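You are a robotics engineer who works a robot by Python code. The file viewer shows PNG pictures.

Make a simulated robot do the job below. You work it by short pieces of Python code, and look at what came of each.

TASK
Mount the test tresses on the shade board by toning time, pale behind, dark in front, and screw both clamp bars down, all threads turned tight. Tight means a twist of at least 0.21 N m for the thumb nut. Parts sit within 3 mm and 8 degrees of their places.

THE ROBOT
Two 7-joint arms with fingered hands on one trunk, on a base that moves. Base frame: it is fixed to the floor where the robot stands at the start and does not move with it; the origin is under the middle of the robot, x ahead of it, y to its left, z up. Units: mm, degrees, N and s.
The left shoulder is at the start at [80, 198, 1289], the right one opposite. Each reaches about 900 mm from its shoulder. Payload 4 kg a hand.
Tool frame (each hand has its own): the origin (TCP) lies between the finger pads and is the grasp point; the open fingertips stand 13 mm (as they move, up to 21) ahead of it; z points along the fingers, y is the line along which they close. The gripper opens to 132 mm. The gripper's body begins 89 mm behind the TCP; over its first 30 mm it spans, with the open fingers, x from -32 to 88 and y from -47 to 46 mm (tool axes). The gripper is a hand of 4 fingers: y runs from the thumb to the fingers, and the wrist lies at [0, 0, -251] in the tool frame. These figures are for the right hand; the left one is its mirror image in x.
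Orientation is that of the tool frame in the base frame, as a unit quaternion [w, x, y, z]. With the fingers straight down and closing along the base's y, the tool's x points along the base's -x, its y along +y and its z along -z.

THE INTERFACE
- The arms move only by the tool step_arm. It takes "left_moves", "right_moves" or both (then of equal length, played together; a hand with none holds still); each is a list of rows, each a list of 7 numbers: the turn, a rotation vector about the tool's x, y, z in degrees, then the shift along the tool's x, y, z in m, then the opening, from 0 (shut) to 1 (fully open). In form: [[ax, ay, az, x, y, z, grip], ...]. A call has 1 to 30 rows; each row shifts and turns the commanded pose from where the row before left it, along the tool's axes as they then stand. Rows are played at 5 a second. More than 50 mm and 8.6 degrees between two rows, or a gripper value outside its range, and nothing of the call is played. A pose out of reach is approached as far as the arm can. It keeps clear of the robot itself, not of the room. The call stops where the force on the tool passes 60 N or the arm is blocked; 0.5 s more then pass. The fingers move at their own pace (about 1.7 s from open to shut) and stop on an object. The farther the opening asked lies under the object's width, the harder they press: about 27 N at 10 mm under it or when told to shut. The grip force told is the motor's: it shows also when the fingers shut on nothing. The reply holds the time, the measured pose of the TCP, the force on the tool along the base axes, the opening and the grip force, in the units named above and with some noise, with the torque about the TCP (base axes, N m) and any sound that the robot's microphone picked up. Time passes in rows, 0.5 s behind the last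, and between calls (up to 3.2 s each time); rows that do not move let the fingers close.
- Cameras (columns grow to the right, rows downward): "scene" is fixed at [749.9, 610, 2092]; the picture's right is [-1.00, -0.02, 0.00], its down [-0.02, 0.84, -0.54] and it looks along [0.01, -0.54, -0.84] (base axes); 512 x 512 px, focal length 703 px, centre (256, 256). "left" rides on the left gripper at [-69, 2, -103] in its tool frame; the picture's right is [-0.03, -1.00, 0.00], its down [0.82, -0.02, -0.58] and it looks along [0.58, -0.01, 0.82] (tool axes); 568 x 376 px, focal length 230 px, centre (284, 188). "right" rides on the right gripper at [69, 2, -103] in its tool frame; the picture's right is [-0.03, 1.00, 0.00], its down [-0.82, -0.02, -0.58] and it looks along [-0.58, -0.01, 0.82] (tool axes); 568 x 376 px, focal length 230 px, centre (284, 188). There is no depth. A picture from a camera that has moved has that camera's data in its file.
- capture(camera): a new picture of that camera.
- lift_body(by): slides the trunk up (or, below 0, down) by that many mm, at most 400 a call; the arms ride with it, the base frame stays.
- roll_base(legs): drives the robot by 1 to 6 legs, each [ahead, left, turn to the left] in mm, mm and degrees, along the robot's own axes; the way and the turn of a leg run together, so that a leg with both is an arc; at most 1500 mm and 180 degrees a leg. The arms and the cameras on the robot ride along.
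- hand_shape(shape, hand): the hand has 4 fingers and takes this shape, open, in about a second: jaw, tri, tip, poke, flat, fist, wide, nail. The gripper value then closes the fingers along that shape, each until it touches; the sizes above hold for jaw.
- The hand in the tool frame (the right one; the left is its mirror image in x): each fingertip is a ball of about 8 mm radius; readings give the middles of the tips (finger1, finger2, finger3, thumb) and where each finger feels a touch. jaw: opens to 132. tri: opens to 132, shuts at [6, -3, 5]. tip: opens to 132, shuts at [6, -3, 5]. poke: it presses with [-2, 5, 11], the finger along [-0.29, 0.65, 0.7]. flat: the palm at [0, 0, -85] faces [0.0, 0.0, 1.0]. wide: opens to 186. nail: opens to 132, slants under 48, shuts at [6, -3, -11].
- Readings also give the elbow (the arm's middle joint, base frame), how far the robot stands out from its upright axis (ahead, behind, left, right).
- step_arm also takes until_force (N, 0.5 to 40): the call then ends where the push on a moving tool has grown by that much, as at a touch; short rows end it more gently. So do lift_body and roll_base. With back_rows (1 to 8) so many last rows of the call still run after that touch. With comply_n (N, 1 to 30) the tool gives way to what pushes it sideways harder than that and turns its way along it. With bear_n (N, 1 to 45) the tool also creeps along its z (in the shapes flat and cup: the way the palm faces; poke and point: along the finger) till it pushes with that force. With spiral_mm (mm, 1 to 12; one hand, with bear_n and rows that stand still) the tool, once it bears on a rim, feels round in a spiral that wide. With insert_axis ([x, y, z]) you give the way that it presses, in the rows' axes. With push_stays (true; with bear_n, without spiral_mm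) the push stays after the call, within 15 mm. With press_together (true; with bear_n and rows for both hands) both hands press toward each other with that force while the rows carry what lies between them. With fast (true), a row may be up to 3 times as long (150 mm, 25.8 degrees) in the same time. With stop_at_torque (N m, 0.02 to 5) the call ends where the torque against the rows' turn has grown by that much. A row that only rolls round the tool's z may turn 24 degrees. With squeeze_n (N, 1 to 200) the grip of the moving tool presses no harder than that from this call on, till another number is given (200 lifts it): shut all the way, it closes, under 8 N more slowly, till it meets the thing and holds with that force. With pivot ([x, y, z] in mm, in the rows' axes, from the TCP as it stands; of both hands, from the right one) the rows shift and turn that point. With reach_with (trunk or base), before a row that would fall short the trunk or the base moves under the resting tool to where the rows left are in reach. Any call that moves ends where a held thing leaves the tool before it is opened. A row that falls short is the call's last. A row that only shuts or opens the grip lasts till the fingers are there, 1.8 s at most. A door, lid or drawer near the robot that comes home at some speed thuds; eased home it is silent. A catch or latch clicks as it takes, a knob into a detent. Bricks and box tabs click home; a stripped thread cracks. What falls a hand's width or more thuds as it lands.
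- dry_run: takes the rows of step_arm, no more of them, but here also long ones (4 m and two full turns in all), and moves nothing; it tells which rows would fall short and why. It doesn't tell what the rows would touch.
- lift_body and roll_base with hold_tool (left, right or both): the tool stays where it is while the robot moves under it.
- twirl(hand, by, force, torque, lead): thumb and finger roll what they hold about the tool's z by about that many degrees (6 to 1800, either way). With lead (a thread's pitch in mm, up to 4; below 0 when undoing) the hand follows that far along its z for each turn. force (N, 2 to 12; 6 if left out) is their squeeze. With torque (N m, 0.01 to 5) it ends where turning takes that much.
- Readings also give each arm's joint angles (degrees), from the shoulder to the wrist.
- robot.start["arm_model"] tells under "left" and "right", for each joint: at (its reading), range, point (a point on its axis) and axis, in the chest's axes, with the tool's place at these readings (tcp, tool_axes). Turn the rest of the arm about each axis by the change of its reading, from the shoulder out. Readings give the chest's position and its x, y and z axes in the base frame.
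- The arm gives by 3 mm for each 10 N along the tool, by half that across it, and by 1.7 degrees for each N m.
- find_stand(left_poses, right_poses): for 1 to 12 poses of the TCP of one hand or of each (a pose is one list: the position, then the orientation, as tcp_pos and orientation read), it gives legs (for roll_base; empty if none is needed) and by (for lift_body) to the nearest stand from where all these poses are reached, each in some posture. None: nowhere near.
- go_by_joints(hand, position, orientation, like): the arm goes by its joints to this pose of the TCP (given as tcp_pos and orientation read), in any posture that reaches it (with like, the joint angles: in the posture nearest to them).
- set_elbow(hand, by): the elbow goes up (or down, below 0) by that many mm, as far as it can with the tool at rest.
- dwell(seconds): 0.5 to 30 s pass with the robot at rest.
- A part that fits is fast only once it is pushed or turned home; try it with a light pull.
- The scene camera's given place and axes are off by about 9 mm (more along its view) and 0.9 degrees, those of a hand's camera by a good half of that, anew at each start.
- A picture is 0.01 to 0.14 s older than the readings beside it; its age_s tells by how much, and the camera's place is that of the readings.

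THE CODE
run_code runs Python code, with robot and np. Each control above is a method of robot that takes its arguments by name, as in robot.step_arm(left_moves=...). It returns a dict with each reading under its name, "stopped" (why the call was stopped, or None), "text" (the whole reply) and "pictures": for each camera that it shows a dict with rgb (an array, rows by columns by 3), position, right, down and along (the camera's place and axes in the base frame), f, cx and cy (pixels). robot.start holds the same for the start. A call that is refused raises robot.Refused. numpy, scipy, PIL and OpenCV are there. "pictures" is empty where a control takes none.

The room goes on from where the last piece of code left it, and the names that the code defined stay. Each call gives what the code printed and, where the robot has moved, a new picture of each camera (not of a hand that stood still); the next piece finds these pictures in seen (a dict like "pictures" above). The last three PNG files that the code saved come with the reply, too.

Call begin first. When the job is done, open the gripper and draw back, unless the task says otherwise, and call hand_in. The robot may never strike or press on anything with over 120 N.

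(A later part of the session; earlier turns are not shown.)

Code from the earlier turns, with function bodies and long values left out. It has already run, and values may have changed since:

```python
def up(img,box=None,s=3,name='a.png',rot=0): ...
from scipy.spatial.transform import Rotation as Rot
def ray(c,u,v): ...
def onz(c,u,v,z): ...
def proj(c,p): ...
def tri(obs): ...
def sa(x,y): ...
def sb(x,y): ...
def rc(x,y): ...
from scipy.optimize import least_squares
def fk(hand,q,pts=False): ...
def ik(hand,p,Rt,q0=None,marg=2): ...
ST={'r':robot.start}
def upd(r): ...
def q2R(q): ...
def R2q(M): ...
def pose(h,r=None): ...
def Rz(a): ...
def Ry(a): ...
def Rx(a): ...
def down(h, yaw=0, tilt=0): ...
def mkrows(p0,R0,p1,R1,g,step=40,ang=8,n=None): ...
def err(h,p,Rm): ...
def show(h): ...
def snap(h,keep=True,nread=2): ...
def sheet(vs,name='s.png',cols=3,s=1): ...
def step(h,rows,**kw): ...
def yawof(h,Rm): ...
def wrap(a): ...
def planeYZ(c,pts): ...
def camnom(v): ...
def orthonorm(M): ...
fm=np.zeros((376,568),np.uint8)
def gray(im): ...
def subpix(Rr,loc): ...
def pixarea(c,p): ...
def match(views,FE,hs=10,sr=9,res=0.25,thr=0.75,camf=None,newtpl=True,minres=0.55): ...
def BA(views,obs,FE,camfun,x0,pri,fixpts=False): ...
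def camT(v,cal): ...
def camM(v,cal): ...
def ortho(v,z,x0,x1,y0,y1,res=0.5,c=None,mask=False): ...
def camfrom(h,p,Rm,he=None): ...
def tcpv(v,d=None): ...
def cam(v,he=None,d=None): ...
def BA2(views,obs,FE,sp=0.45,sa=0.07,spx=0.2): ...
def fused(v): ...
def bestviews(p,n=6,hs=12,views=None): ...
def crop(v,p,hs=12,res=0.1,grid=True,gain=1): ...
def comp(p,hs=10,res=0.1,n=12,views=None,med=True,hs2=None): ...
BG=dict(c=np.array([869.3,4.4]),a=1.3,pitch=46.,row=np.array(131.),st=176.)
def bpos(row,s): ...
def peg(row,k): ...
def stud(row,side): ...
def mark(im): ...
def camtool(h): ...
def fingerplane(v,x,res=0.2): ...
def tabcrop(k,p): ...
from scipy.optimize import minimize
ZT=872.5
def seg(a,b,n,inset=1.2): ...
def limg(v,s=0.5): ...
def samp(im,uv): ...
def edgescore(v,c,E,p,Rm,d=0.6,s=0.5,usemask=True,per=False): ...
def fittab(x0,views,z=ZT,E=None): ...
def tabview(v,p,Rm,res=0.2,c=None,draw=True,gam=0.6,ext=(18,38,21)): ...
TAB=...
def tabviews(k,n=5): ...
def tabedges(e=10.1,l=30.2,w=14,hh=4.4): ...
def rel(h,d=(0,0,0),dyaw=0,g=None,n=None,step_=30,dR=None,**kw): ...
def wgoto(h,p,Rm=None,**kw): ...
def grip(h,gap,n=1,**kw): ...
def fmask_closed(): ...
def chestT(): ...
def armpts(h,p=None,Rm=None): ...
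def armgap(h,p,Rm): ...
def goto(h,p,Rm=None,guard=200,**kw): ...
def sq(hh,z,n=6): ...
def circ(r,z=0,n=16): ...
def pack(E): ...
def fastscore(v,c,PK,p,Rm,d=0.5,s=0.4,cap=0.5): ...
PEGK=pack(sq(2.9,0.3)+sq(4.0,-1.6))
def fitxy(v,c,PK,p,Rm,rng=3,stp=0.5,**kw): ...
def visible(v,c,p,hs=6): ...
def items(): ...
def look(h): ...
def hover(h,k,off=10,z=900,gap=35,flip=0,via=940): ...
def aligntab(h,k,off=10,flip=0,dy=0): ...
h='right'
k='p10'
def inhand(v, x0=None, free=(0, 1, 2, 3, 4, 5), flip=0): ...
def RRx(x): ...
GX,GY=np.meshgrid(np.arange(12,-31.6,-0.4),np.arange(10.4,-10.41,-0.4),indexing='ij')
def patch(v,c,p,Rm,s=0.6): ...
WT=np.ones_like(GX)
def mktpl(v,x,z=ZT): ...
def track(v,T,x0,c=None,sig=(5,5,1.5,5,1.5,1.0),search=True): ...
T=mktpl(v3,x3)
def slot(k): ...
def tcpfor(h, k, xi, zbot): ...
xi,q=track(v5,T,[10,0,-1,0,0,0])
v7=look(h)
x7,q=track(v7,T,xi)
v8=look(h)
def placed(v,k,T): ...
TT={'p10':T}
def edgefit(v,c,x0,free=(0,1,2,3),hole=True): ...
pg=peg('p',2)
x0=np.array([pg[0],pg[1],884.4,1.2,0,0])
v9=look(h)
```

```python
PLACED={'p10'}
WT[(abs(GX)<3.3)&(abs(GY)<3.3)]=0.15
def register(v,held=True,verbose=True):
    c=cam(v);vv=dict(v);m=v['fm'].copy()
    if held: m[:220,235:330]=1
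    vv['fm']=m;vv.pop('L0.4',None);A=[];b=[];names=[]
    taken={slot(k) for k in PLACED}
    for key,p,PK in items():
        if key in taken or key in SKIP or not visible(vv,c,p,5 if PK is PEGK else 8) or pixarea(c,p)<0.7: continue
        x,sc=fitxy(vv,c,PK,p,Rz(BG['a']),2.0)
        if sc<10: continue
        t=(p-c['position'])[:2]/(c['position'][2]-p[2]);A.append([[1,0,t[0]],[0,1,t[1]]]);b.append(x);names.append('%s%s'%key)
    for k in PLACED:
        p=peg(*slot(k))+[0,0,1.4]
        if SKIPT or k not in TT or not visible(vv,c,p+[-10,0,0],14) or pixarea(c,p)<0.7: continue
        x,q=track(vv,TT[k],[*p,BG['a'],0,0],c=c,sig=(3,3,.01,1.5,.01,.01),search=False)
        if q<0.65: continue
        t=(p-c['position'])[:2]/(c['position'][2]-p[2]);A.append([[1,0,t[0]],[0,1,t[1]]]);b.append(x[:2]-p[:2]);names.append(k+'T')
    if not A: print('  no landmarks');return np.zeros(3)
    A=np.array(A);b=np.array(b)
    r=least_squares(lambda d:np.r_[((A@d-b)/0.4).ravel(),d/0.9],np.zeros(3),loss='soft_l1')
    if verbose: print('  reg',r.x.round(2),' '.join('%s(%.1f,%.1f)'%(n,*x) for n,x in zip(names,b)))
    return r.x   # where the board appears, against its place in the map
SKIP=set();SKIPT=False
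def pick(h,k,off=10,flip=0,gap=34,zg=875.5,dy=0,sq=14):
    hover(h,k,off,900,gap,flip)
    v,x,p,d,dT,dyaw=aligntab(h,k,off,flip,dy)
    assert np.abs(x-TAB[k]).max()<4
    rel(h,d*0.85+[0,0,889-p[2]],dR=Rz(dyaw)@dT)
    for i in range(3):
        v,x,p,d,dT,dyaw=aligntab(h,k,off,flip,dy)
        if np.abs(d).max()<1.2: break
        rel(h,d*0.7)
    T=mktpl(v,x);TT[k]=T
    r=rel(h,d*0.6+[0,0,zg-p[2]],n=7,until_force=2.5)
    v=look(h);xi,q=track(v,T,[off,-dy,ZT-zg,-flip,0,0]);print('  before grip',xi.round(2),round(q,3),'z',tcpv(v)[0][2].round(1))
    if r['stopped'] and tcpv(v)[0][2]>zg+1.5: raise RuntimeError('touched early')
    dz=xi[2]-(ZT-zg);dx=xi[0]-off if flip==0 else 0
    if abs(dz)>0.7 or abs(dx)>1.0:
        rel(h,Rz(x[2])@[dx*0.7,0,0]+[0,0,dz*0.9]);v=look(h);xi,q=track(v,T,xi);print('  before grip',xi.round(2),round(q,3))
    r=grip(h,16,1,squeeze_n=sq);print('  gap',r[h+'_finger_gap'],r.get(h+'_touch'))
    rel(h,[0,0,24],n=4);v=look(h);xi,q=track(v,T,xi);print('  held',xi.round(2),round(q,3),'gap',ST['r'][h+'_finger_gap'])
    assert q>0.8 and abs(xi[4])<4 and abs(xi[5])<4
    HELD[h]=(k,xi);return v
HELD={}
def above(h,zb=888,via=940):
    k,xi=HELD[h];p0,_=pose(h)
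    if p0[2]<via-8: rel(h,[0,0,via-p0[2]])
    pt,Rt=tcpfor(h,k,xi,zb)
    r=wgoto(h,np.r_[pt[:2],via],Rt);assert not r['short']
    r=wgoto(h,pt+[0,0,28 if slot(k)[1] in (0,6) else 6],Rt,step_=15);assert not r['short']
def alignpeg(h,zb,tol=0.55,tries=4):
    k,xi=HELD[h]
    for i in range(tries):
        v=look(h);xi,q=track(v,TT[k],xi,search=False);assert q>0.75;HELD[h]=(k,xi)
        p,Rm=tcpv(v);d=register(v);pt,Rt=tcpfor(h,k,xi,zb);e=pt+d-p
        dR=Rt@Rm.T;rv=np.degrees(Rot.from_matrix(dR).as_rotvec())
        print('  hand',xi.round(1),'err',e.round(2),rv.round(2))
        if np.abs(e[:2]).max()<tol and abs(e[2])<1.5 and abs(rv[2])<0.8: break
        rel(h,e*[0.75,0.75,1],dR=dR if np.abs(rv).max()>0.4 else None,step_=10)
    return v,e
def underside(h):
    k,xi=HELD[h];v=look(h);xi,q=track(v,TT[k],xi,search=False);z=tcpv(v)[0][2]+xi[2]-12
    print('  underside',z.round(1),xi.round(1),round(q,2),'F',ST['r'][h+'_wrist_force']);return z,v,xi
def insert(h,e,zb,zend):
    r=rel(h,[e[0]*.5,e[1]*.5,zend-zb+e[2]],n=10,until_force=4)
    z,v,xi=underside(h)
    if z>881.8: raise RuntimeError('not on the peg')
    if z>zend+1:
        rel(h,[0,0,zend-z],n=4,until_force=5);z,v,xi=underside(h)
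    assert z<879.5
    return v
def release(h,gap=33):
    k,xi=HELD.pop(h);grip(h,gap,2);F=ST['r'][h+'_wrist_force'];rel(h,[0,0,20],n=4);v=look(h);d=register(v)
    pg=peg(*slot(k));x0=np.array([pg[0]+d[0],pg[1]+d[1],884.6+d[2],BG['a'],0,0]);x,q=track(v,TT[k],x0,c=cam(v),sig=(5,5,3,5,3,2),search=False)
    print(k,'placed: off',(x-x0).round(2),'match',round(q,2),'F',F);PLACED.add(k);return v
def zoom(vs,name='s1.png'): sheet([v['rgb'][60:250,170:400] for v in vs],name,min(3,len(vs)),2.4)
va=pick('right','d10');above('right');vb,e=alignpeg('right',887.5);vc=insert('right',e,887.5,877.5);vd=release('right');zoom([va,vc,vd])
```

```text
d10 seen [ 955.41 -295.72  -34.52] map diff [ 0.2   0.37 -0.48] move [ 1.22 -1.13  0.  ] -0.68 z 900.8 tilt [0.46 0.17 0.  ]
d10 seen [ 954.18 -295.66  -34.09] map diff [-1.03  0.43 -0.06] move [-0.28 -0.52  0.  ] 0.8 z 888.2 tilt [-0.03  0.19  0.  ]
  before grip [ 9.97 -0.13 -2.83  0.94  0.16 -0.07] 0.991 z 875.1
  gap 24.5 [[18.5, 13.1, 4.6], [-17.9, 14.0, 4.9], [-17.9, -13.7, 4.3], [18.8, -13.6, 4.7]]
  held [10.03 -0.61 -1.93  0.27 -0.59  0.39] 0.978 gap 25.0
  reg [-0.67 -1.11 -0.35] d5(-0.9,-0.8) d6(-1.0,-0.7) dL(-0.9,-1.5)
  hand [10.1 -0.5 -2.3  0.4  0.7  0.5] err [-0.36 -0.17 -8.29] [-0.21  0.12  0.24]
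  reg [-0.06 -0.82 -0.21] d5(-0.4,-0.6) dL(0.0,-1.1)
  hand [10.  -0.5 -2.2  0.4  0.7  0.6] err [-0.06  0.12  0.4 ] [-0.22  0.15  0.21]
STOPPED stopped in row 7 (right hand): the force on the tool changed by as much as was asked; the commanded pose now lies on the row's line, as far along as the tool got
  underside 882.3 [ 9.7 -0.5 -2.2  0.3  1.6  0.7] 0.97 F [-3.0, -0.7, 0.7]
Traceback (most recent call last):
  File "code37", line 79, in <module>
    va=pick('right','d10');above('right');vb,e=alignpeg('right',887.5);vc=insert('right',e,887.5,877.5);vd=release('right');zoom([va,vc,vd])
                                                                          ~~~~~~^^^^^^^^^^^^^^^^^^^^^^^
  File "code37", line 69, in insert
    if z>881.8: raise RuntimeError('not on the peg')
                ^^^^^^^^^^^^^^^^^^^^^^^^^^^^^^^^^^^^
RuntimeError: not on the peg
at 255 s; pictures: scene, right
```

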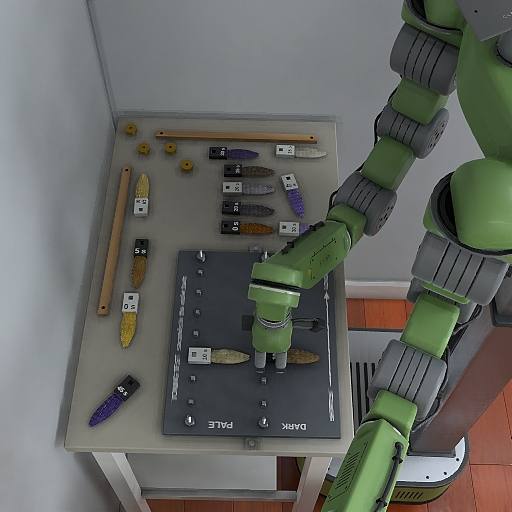

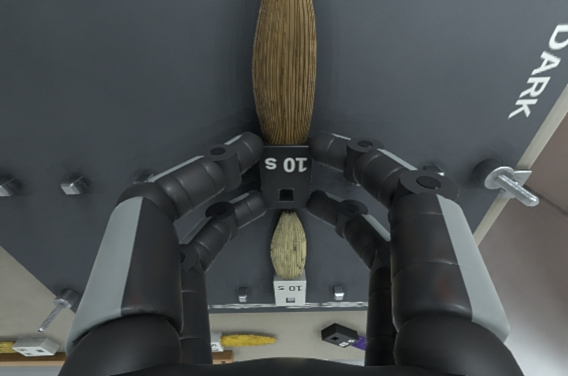

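```python
def meanF(h,s=0.6):
    r=upd(robot.dwell(seconds=s));return np.array(r.get(h+'_mean force',r[h+'_wrist_force']))
def insert(h,e,zb,zend):
    z=zb-e[2];lat=np.array(e[:2])*0.5;tot=np.zeros(2)
    for i in range(6):
        r=rel(h,[*lat,zend-z],n=int(max(2,round(z-zend))),until_force=3.5)
        z,v,xi=underside(h);F=meanF(h)
        lat=np.clip(F[:2]*0.3,-1,1)*(np.abs(F[:2])>0.7);print('  F',F,'shift',lat.round(2))
        if z>882.6 and F[2]>2 and np.abs(F[:2]).max()<0.8: raise RuntimeError('on top of the peg')
        if lat.any(): rel(h,[*lat,0]);tot+=lat;lat=np.zeros(2)
        if z<zend+1: break
    print('  total shift',tot.round(2));assert z<879.5
    return v
F=meanF('right');print(F);rel('right',[-0.9,-0.2,0])
vc=insert('right',np.zeros(3),882.3,877.5);vd=release('right');zoom([va,vc,vd])
```

```text
[-3.03  0.27  1.65]
  underside 876.7 [ 9.9 -0.3 -2.3  0.3  1.2  0.5] 0.97 F [-0.5, -0.2, 0.5]
  F [-0.08  0.33 -0.21] shift [-0.  0.]
  total shift [0. 0.]
  reg [ 0.2  -0.46 -0.67] d5(-0.1,0.3) d6(-0.2,0.4) dL(-0.3,-1.2)
d10 placed: off [-0.73  0.5   0.65  0.88 -0.67  3.65] match 0.9 F [0.2, 0.5, -0.2]
at 262 s; pictures: scene, right, s1.png
```

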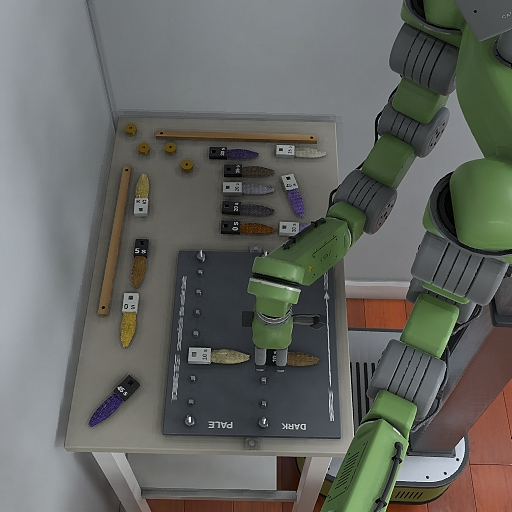

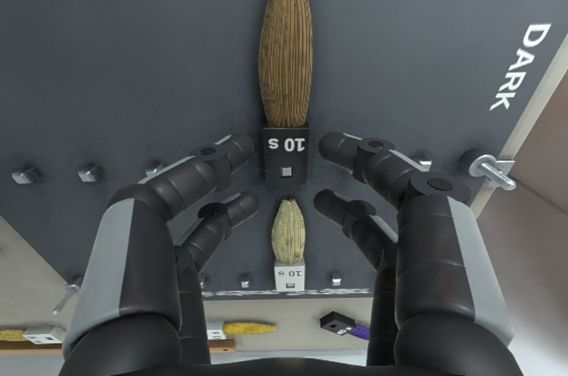

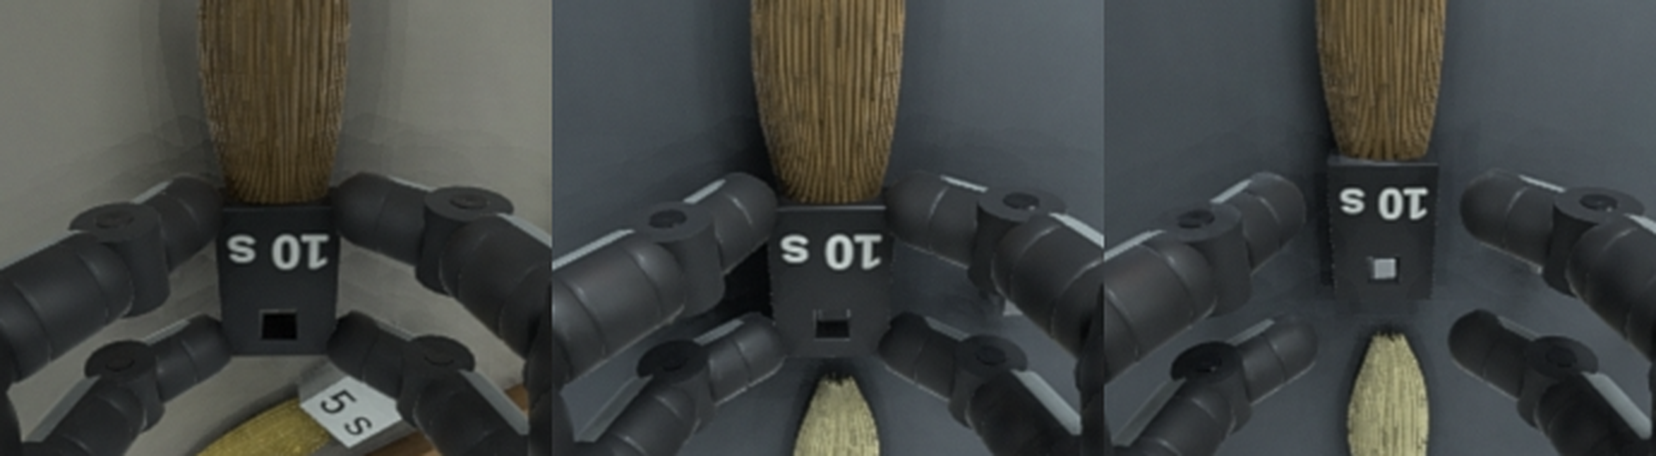

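```python
XB=np.array([-0.7,0,0])
_tcpfor=tcpfor
def tcpfor(h,k,xi,zbot):
    p,Rm=_tcpfor(h,k,xi,zbot);return p+XB,Rm
va=pick('right','d0',off=4,dy=0.8,sq=12);zoom([va])
```

```text
d0 seen [ 827.91 -257.32    0.16] map diff [ 0.64 -1.16 -0.07] move [-2.29 -0.53  0.  ] 0.07 z 902.5 tilt [0.57 0.03 0.  ]
d0 seen [ 826.21 -257.01    0.39] map diff [-1.06 -0.86  0.16] move [-0.7  -0.77  0.  ] 0.31 z 888.8 tilt [ 0.1  -0.02 -0.  ]
  before grip [ 5.03 -0.07 -3.33  1.2   0.55  1.62] 0.984 z 875.3
  before grip [ 5.17 -0.04 -3.32  1.37  0.24  1.91] 0.983
  gap 23.0 [[18.4, 14.4, 5.2], [-14.7, 13.4, 5.3], [-14.5, -14.8, 4.9], [18.8, -14.4, 4.8]]
  held [ 3.93 -1.18 -2.89 -1.45 -0.02  1.56] 0.956 gap 22.8
at 273 s; pictures: scene, right, s1.png
```

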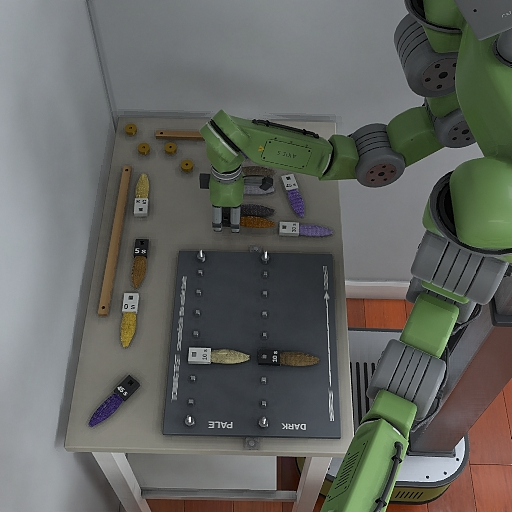

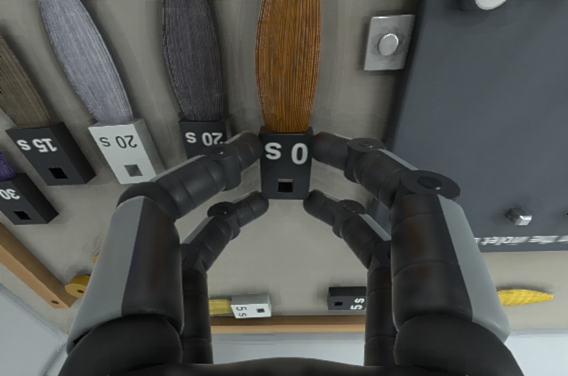

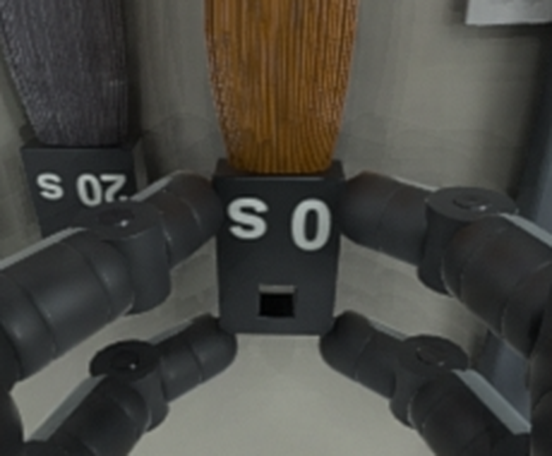

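```python
_track=track
def track(v,T,x0,c=None,sig=(5,5,1.5,5,0.5,0.15),search=True):
    x0=np.array(x0,float);x0[4:]=0
    return _track(v,T,x0,c,sig,search)
def place(h,zend=877.0):
    k,xi=HELD[h];above(h)
    if slot(k)[1] in (0,6):
        v,e=alignpeg(h,915,0.8)
        r=rel(h,[e[0]*.5,e[1]*.5,e[2]-27.5],n=12,until_force=3)
        if r['stopped']: raise RuntimeError('touched on the way down')
    vb,e=alignpeg(h,887.5);vc=insert(h,e,887.5,zend);return vb,vc
vb,vc=place('right');zoom([vb,vc]);up(vc['rgb'],None,2.5,'s2.png')
```

```text
Traceback (most recent call last):
  File "code40", line 7, in place
    k,xi=HELD[h];above(h)
                 ~~~~~^^^
  File "code37", line 51, in above
    r=wgoto(h,np.r_[pt[:2],via],Rt);assert not r['short']
  File "code25", line 12, in wgoto
    def wgoto(h,p,Rm=None,**kw): return goto(h,np.array(p,float)-NOM[h]['b'],Rm,**kw)
                                        ~~~~^^^^^^^^^^^^^^^^^^^^^^^^^^^^^^^^^^^^^^^^^
  File "code27", line 20, in goto
    if g<guard and g<g0: raise RuntimeError('arms too near: %.0f'%g)
                         ^^^^^^^^^^^^^^^^^^^^^^^^^^^^^^^^^^^^^^^^^^^
RuntimeError: arms too near: 174
at 274 s; pictures: scene, right
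```

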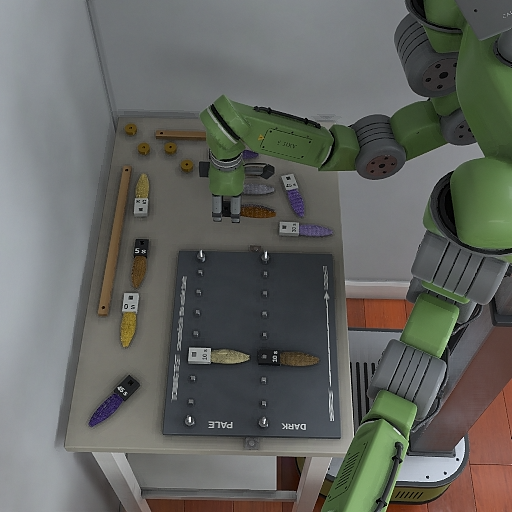

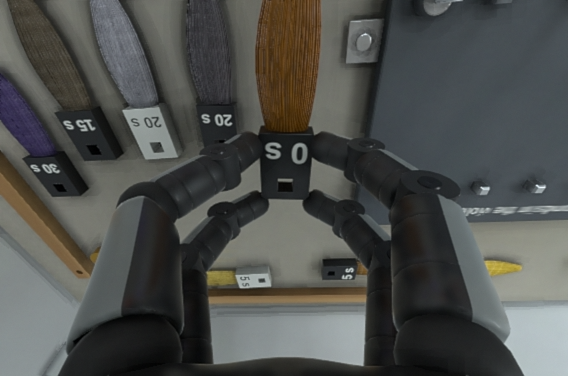

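```python
PARKL=(520,490,980)
p0,R0=pose('left');print(robot.dry_run(left_moves=mkrows(p0,R0,np.array(PARKL,float),down('left',90),0.3))['text'])
goto('left',PARKL,down('left',90));show('left')
k,xi=HELD['right'];print(armgap('right',*tcpfor('right',k,xi,888)))
vb,vc=place('right');zoom([vb,vc]);up(vc['rgb'],None,2.5,'s2.png')
```

```text
every row is in reach
left fingertips at the last pose, as now bent (base frame): [[548.0, 471.0, 975.0], [548.0, 507.0, 975.0], [492.0, 507.0, 975.0], [492.0, 471.0, 975.0]]
left [518.1, 487.7, 981.5] [0.002, 0.707, 0.707, 0.002] F [0.3, 0.5, -0.4] T [-0.01, -0.01, 0.01] gap 39.7 0.1 q [84.4, -16.9, 88.0, 45.1, 112.3, 157.2, 27.4]
182.49439188870062
Traceback (most recent call last):
  File "code40", line 7, in place
    k,xi=HELD[h];above(h)
                 ~~~~~^^^
  File "code37", line 51, in above
    r=wgoto(h,np.r_[pt[:2],via],Rt);assert not r['short']
  File "code25", line 12, in wgoto
    def wgoto(h,p,Rm=None,**kw): return goto(h,np.array(p,float)-NOM[h]['b'],Rm,**kw)
                                        ~~~~^^^^^^^^^^^^^^^^^^^^^^^^^^^^^^^^^^^^^^^^^
  File "code27", line 20, in goto
    if g<guard and g<g0: raise RuntimeError('arms too near: %.0f'%g)
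                         ^^^^^^^^^^^^^^^^^^^^^^^^^^^^^^^^^^^^^^^^^^^
RuntimeError: arms too near: 179
at 275 s; pictures: scene, left
```

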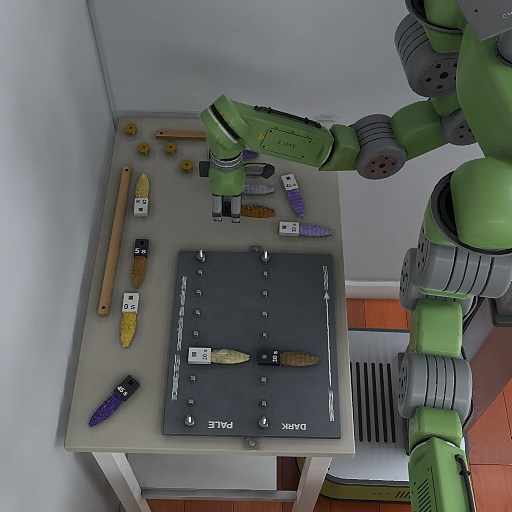

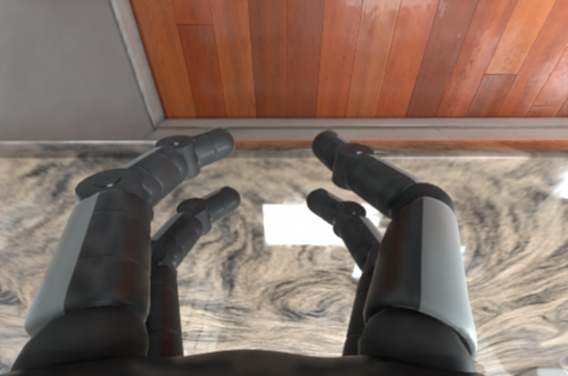

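```python
goto.__defaults__=(None,160)
vb,vc=place('right');zoom([vb,vc]);up(vc['rgb'],None,2.5,'s2.png')
```

```text
Traceback (most recent call last):
  File "code42", line 3, in <module>
    vb,vc=place('right');zoom([vb,vc]);up(vc['rgb'],None,2.5,'s2.png')
          ~~~~~^^^^^^^^^
  File "code40", line 9, in place
    v,e=alignpeg(h,915,0.8)
        ~~~~~~~~^^^^^^^^^^^
  File "code37", line 56, in alignpeg
    v=look(h);xi,q=track(v,TT[k],xi,search=False);assert q>0.75;HELD[h]=(k,xi)
                                                         ^^^^^^
AssertionError
at 279 s; pictures: scene, right
```

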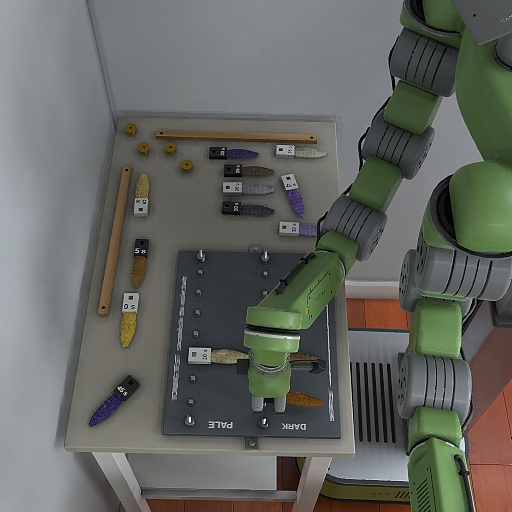

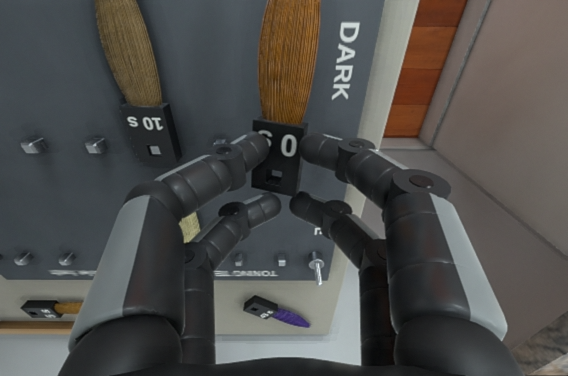

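```python
r=upd(robot.dwell(seconds=1));print(r['text']);v=look('right');print(tcpv(v)[0])
up(v['rgb'],(190,0,400,260),4,'s1.png');s=robot.capture(camera='scene')['pictures']['scene'];up(s['rgb'],(230,350,350,450),8,'s2.png')
```

```text
clock: 280.1
left_tcp_pos: [518.3, 487.4, 981.5]
left_orientation: [0.001, 0.708, 0.706, 0.001]
left_wrist_force: [-0.2, 0.4, 0.4]
left_mean force: [0.12, -0.12, -0.03]
left_ft_torque: [0.0, -0.02, -0.01]
left_finger_gap: 39.7
left_gripper_force: 0.2
left_shape: jaw
left_fingertips: [[-17.7, 28.6, 5.2], [18.0, 28.3, 5.4], [19.0, -26.9, 4.8], [-18.8, -28.8, 5.3]]
left_joint angles: [84.3, -17.4, 89.6, 44.3, 111.5, 157.9, 26.8]
left_elbow: [490.6, 196.3, 1131.3]
right_tcp_pos: [729.9, 140.9, 931.7]
right_orientation: [0.002, -0.026, 1.0, 0.002]
right_wrist_force: [0.0, -0.3, 0.5]
right_mean force: [-0.13, -0.27, -0.38]
right_ft_torque: [0.05, 0.01, 0.0]
right_finger_gap: 14.9
right_gripper_force: 0.9
right_shape: tip
right_fingertips: [[18.0, 16.2, 5.2], [-18.3, 13.2, 3.9], [-18.2, -15.3, 5.1], [19.6, -16.8, 6.5]]
right_touch: [[18.9, 9.2, 7.2], -, -, [13.5, -18.4, 13.9]]
right_joint angles: [-61.1, 26.0, 26.9, 62.8, 114.3, 154.5, 82.6]
right_elbow: [590.7, -119.0, 1086.3]
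trunk travel left (down, up): [-713.0, 127.0]
robot x, y, heading: [397.2, -120.3, 0.4]
stands out: [382.0, 275.0, 667.0, 287.0]
chest position: [400.1, -116.4, 1307.6]
chest axes: [[1.0, 0.0044, -0.001], [-0.0044, 1.0, -0.0023], [0.001, 0.0023, 1.0]]
stops so far: 1, the hardest at 64 N
[728.29663183 141.73072225 931.43875327]
at 281 s; pictures: scene, s1.png, s2.png
```

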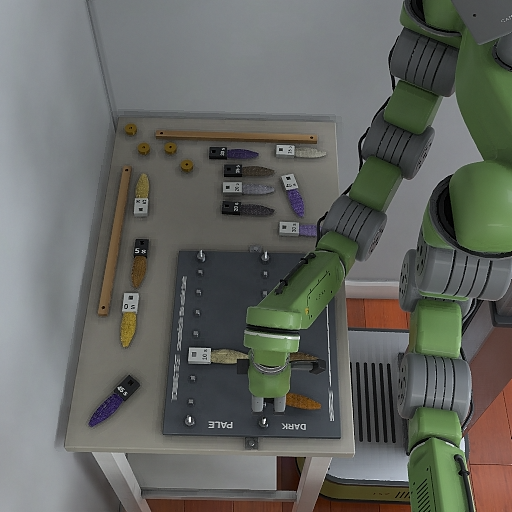

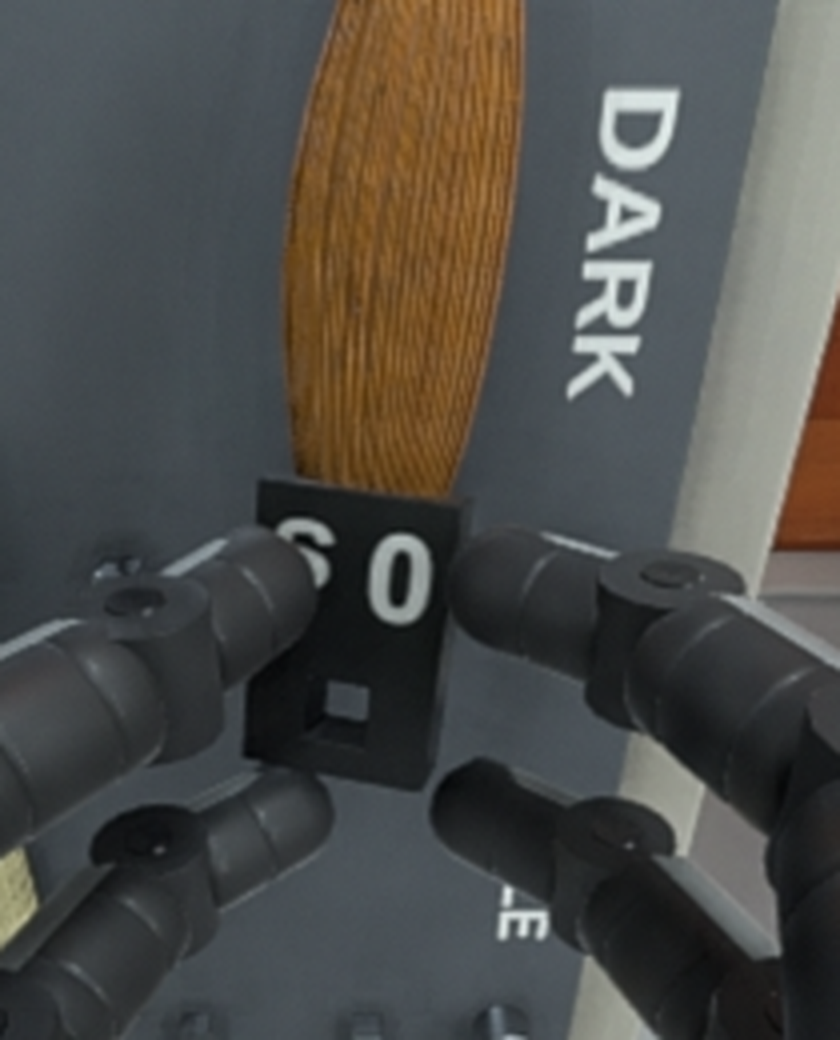

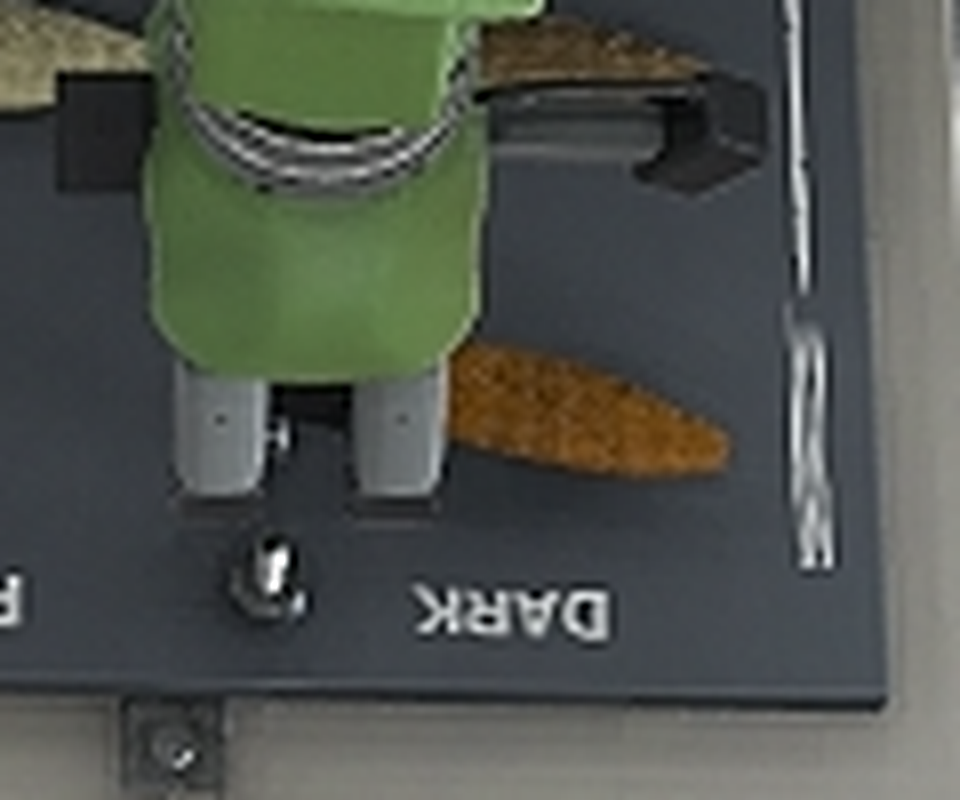

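```python
c=cam(v)
ip=np.array([(259,478),(462,503),(432,765),(243,745),(325,680),(370,684)],float)/4+[190,0]-0.5+0.125
op=np.array([(-30,-14,0),(-30,14,0),(10,14,0),(10,-14,0)],float)
def f(x): return (proj(c,op@RRx(x).T+x[:3])-ip[:4]).ravel()
r=least_squares(f,[725,138,920,0,-40,0]);x=r.x;print(x.round(1),r.fun.round(1))
for n,q in dict(tip=(-102,0,-8),end=(10,0,-12),root=(-30,0,-12)).items(): print(n,(RRx(x)@q+x[:3]).round(1))
print(proj(s,RRx(x)@[-102,0,-8]+x[:3]),onz(s,230+730/8,350+448/8,876),onz(s,230+272/8,350+583/8,883))
```

```text
[728.4 135.5 921.   -5.  -38.9  -1.1] [ 2.1 -0.2 -1.7 -0.9  0.2  0.3 -0.6  0.8]
tip [654.3 141.8 850.7]
end [743.6 133.9 917.9]
root [712.6 136.6 892.8]
[312.53275372 403.00163932] [640.66663774 156.63860471 876.        ] [743.52893779 192.30978925 883.        ]
at 281 s; pictures: none, as the robot has not moved
```

```python
vs=[]
for i in range(2):
    r=rel('right',[1.5,1,-8],n=8,until_force=2);v=look('right');vs.append(v);print(tcpv(v)[0],r['right_finger_gap'],r['right_gripper_force'],r.get('right_touch'),r['right_wrist_force'])
    if r['stopped']: break
sheet([v['rgb'][0:260,190:400] for v in vs],'s1.png',2,4)
```

```text
[728.94609199 144.72481468 925.17435386] 14.7 0.9 [[19.0, 9.9, 8.0], None, None, [13.9, -18.2, 14.8]] [-0.5, 0.0, 0.3]
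[731.81984114 145.39159833 916.75584273] 14.6 0.5 [[18.8, 10.2, 7.3], None, None, [13.4, -18.0, 14.1]] [-0.4, -0.3, -0.7]
at 286 s; pictures: scene, right, s1.png
```

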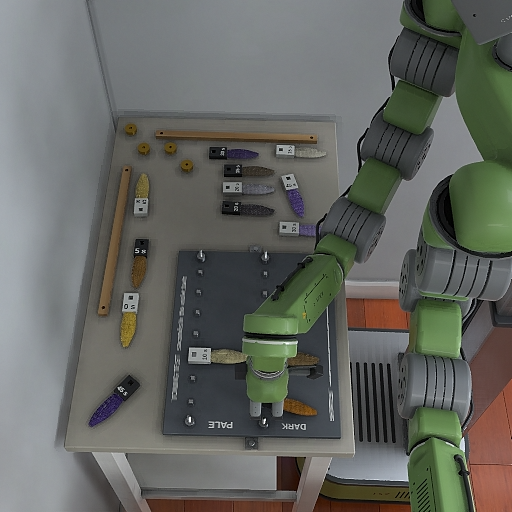

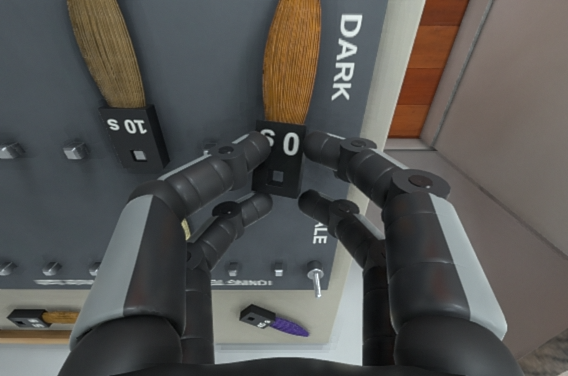

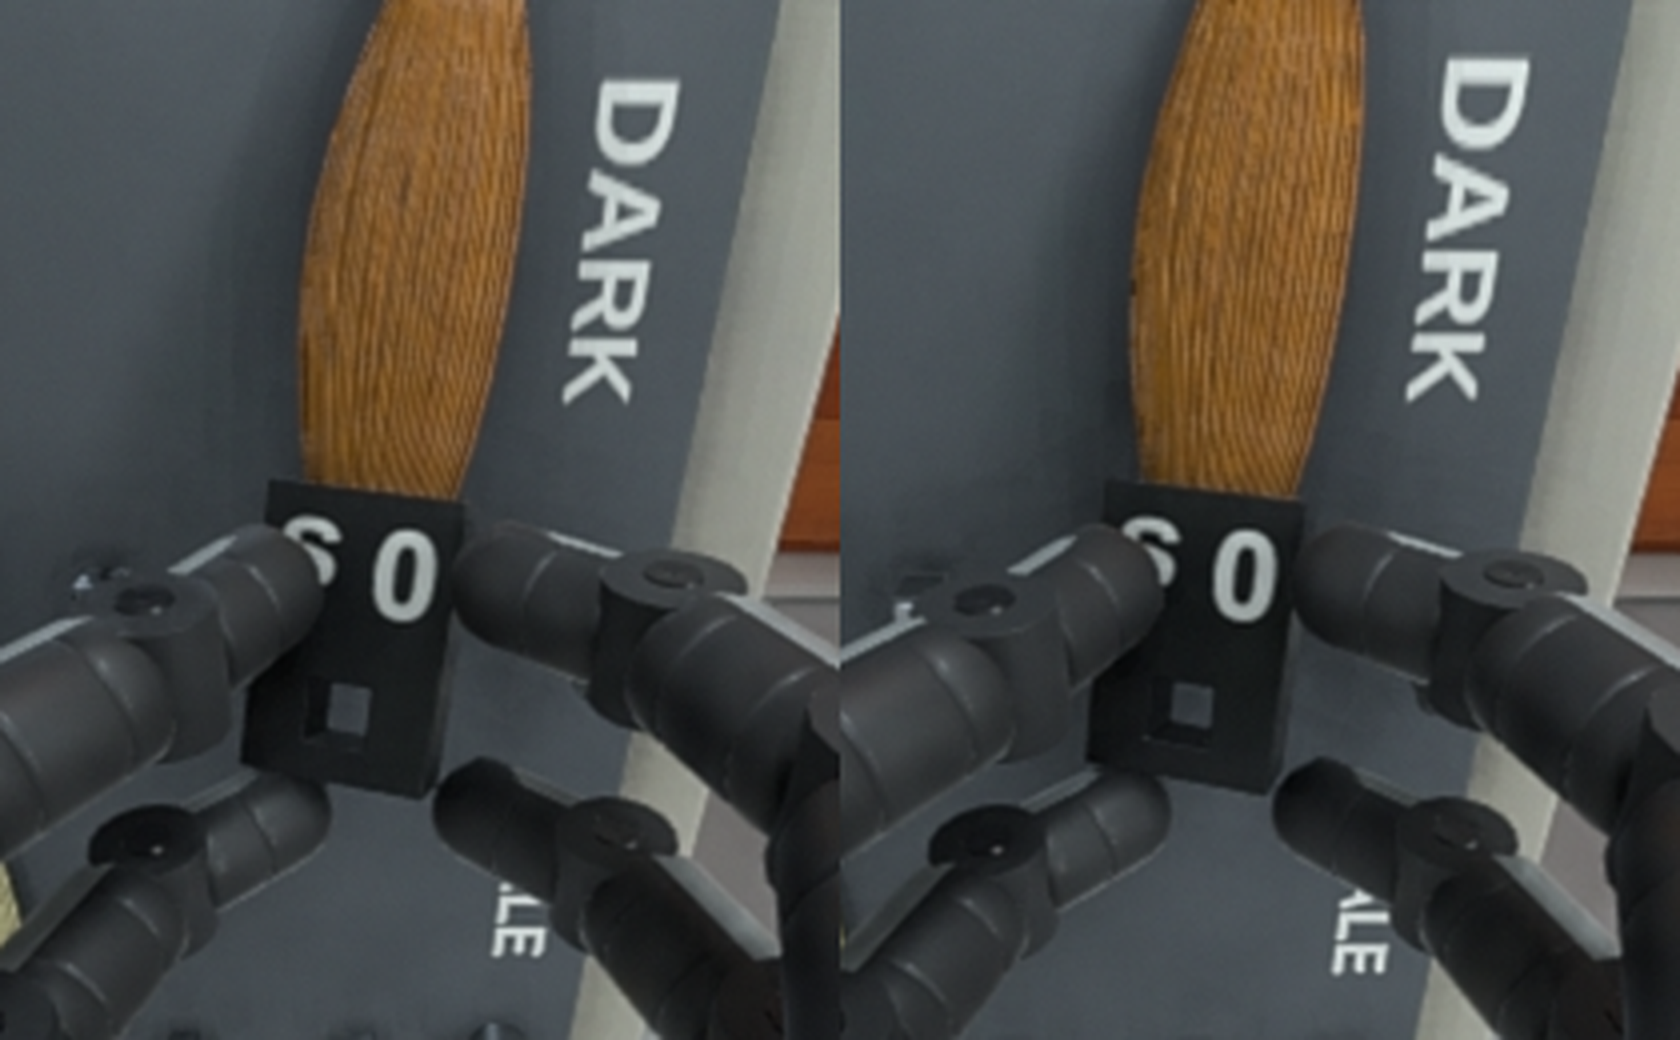

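```python
c=cam(v)
ip=np.array([(266,478),(466,502),(428,795),(247,762),(316,676),(378,684),(372,752),(304,742)],float)/4+[190,0]-0.5+0.125
op=np.array([(-30,-14,0),(-30,14,0),(10,14,0),(10,-14,0),(-4.4,-4.4,0),(-4.4,4.4,0),(4.4,4.4,0),(4.4,-4.4,0)],float)
def f(x): return (proj(c,op@RRx(x).T+x[:3])-ip).ravel()
r=least_squares(f,[730,138,905,-5,-15,10]);x=r.x;print(x.round(1),r.fun.round(1))
for n,q in dict(tip=(-102,0,-8),endL=(10,14,-12),endR=(10,-14,-12),rootL=(-30,14,-12),rootR=(-30,-14,-12)).items(): print(n,(RRx(x)@q+x[:3]).round(1))
s=seen['scene'];up(s['rgb'],(230,350,350,450),8,'s2.png')
```

```text
[731.7 139.1 912.9  -4.9 -20.2  18.9] [-0.2  0.5  0.4 -0.2  0.6  0.8 -0.5  0.3 -0.2  0.1 -0.7  0.5 -0.9 -1.   1.4 -1.2]
tip [639.1 149.6 870.6]
endL [744.8 155.1 910. ]
endR [745.7 128.5 901.5]
rootL [707.4 158.3 896.2]
rootR [708.3 131.7 887.7]
at 286 s; pictures: s2.png
```

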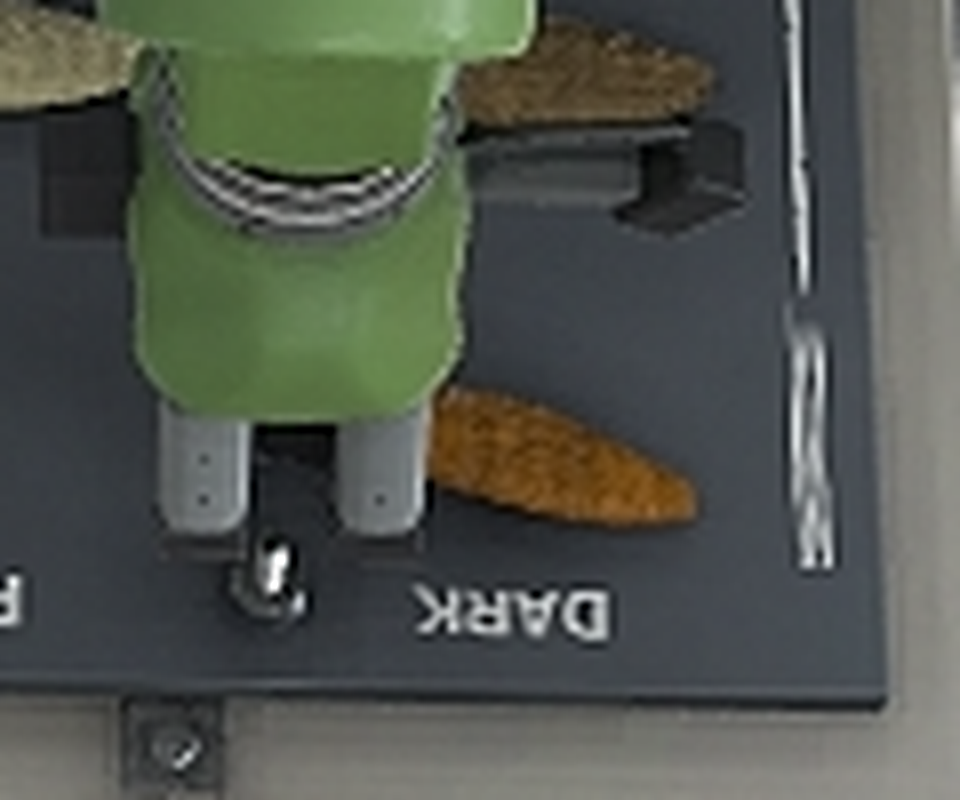

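```python
rel('right',[0,0,8],n=4);rel('right',[-22,-32,0],n=10)
vs=[]
for dz in (-14,-8,-6):
    r=rel('right',[0,0,dz],n=-dz,until_force=1.8);v=look('right');vs.append(v);print(tcpv(v)[0],r['right_finger_gap'],r['right_gripper_force'],r.get('right_touch'),r['right_wrist_force'])
    if r['stopped']: break
sheet([v['rgb'][0:260,190:400] for v in vs],'s1.png',len(vs),2.7)
```

```text
[708.39557981 113.21616746 909.88266079] 14.6 0.0 [[19.3, 9.3, 8.0], None, None, [14.0, -18.4, 14.4]] [-0.2, -0.1, 0.4]
[709.53062017 112.23915939 902.12045617] 14.6 0.2 [[19.2, 9.4, 8.0], None, None, [13.9, -18.1, 15.1]] [-0.5, -0.3, 0.8]
[709.41907387 112.96921579 896.66479933] 14.7 0.5 [[19.2, 9.5, 8.4], None, None, [17.7, -14.4, 13.2]] [0.6, 0.8, 1.1]
at 297 s; pictures: scene, right, s1.png
```

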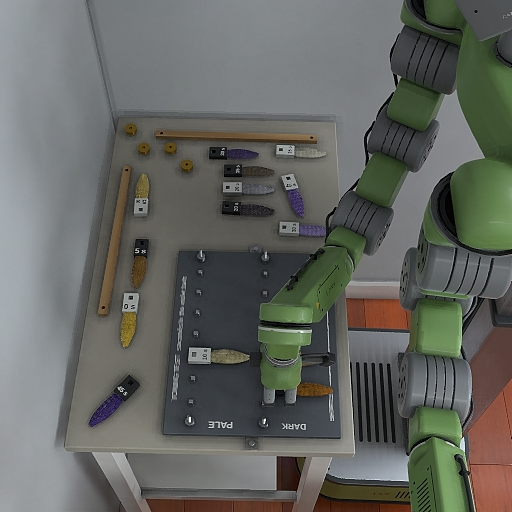

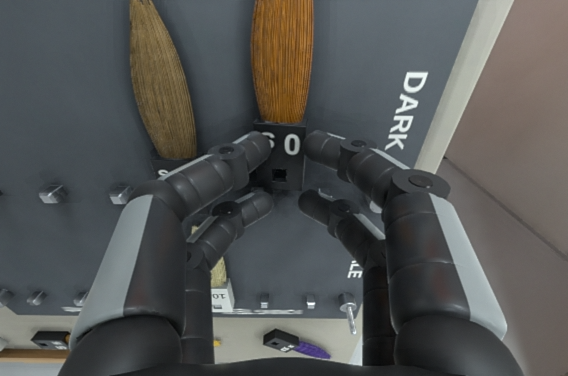

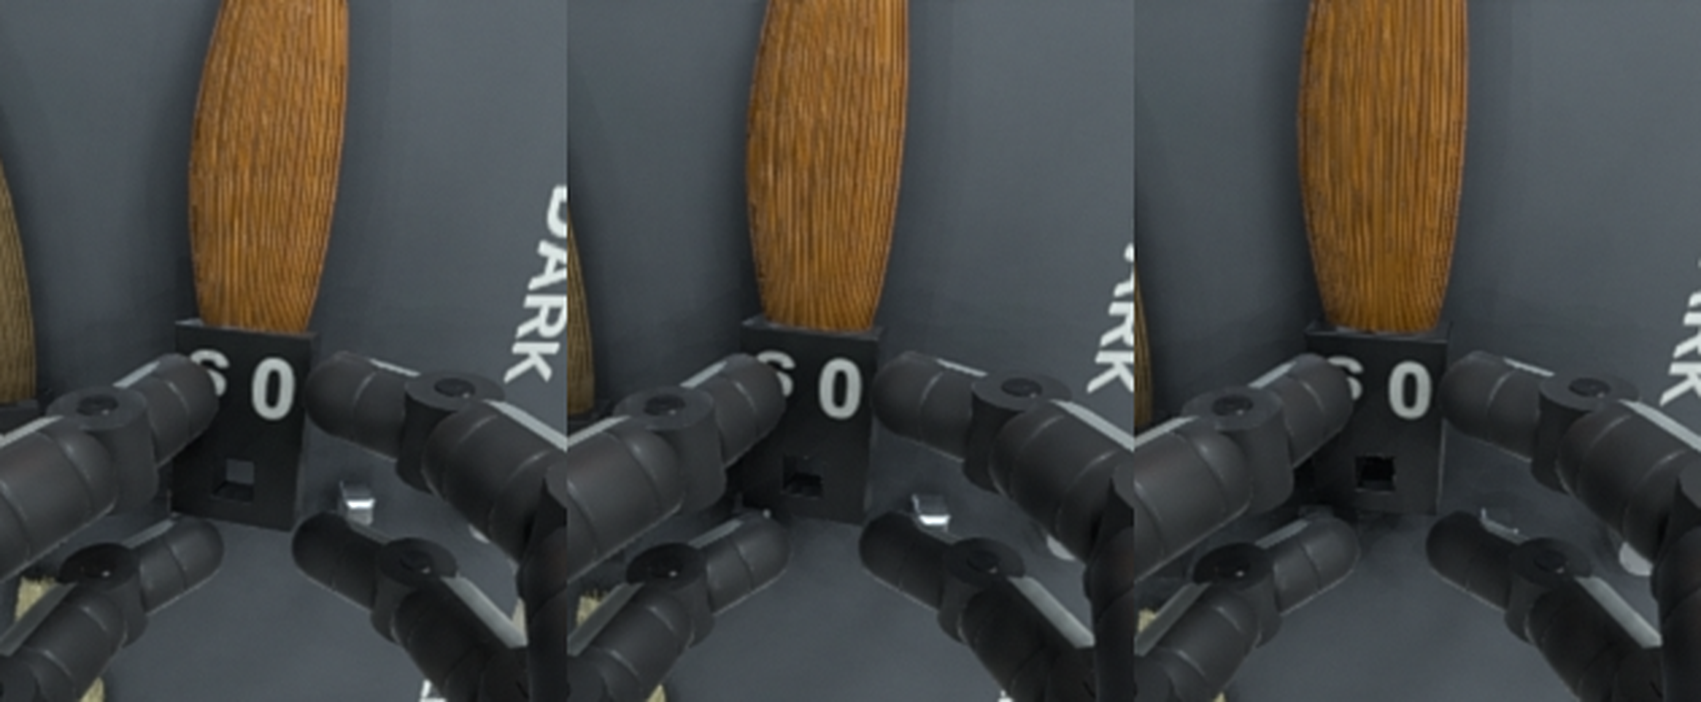

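```python
rel('right',[0,0,1],g=36/132,n=1);grip('right',36,2);rel('right',[0,0,18],n=4);HELD.pop('right');v=look('right')
x,q=track(v,TT['d0'],[708,108,884.5,0,0,0],c=cam(v),sig=(9,9,1,9,.5,.2));print(x.round(1),q)
up(v['rgb'],None,2.5,'s1.png')
```

```text
[710.2 110.3 884.5   1.9   1.    0.2] 0.9663481844041418
at 301 s; pictures: scene, right, s1.png
```

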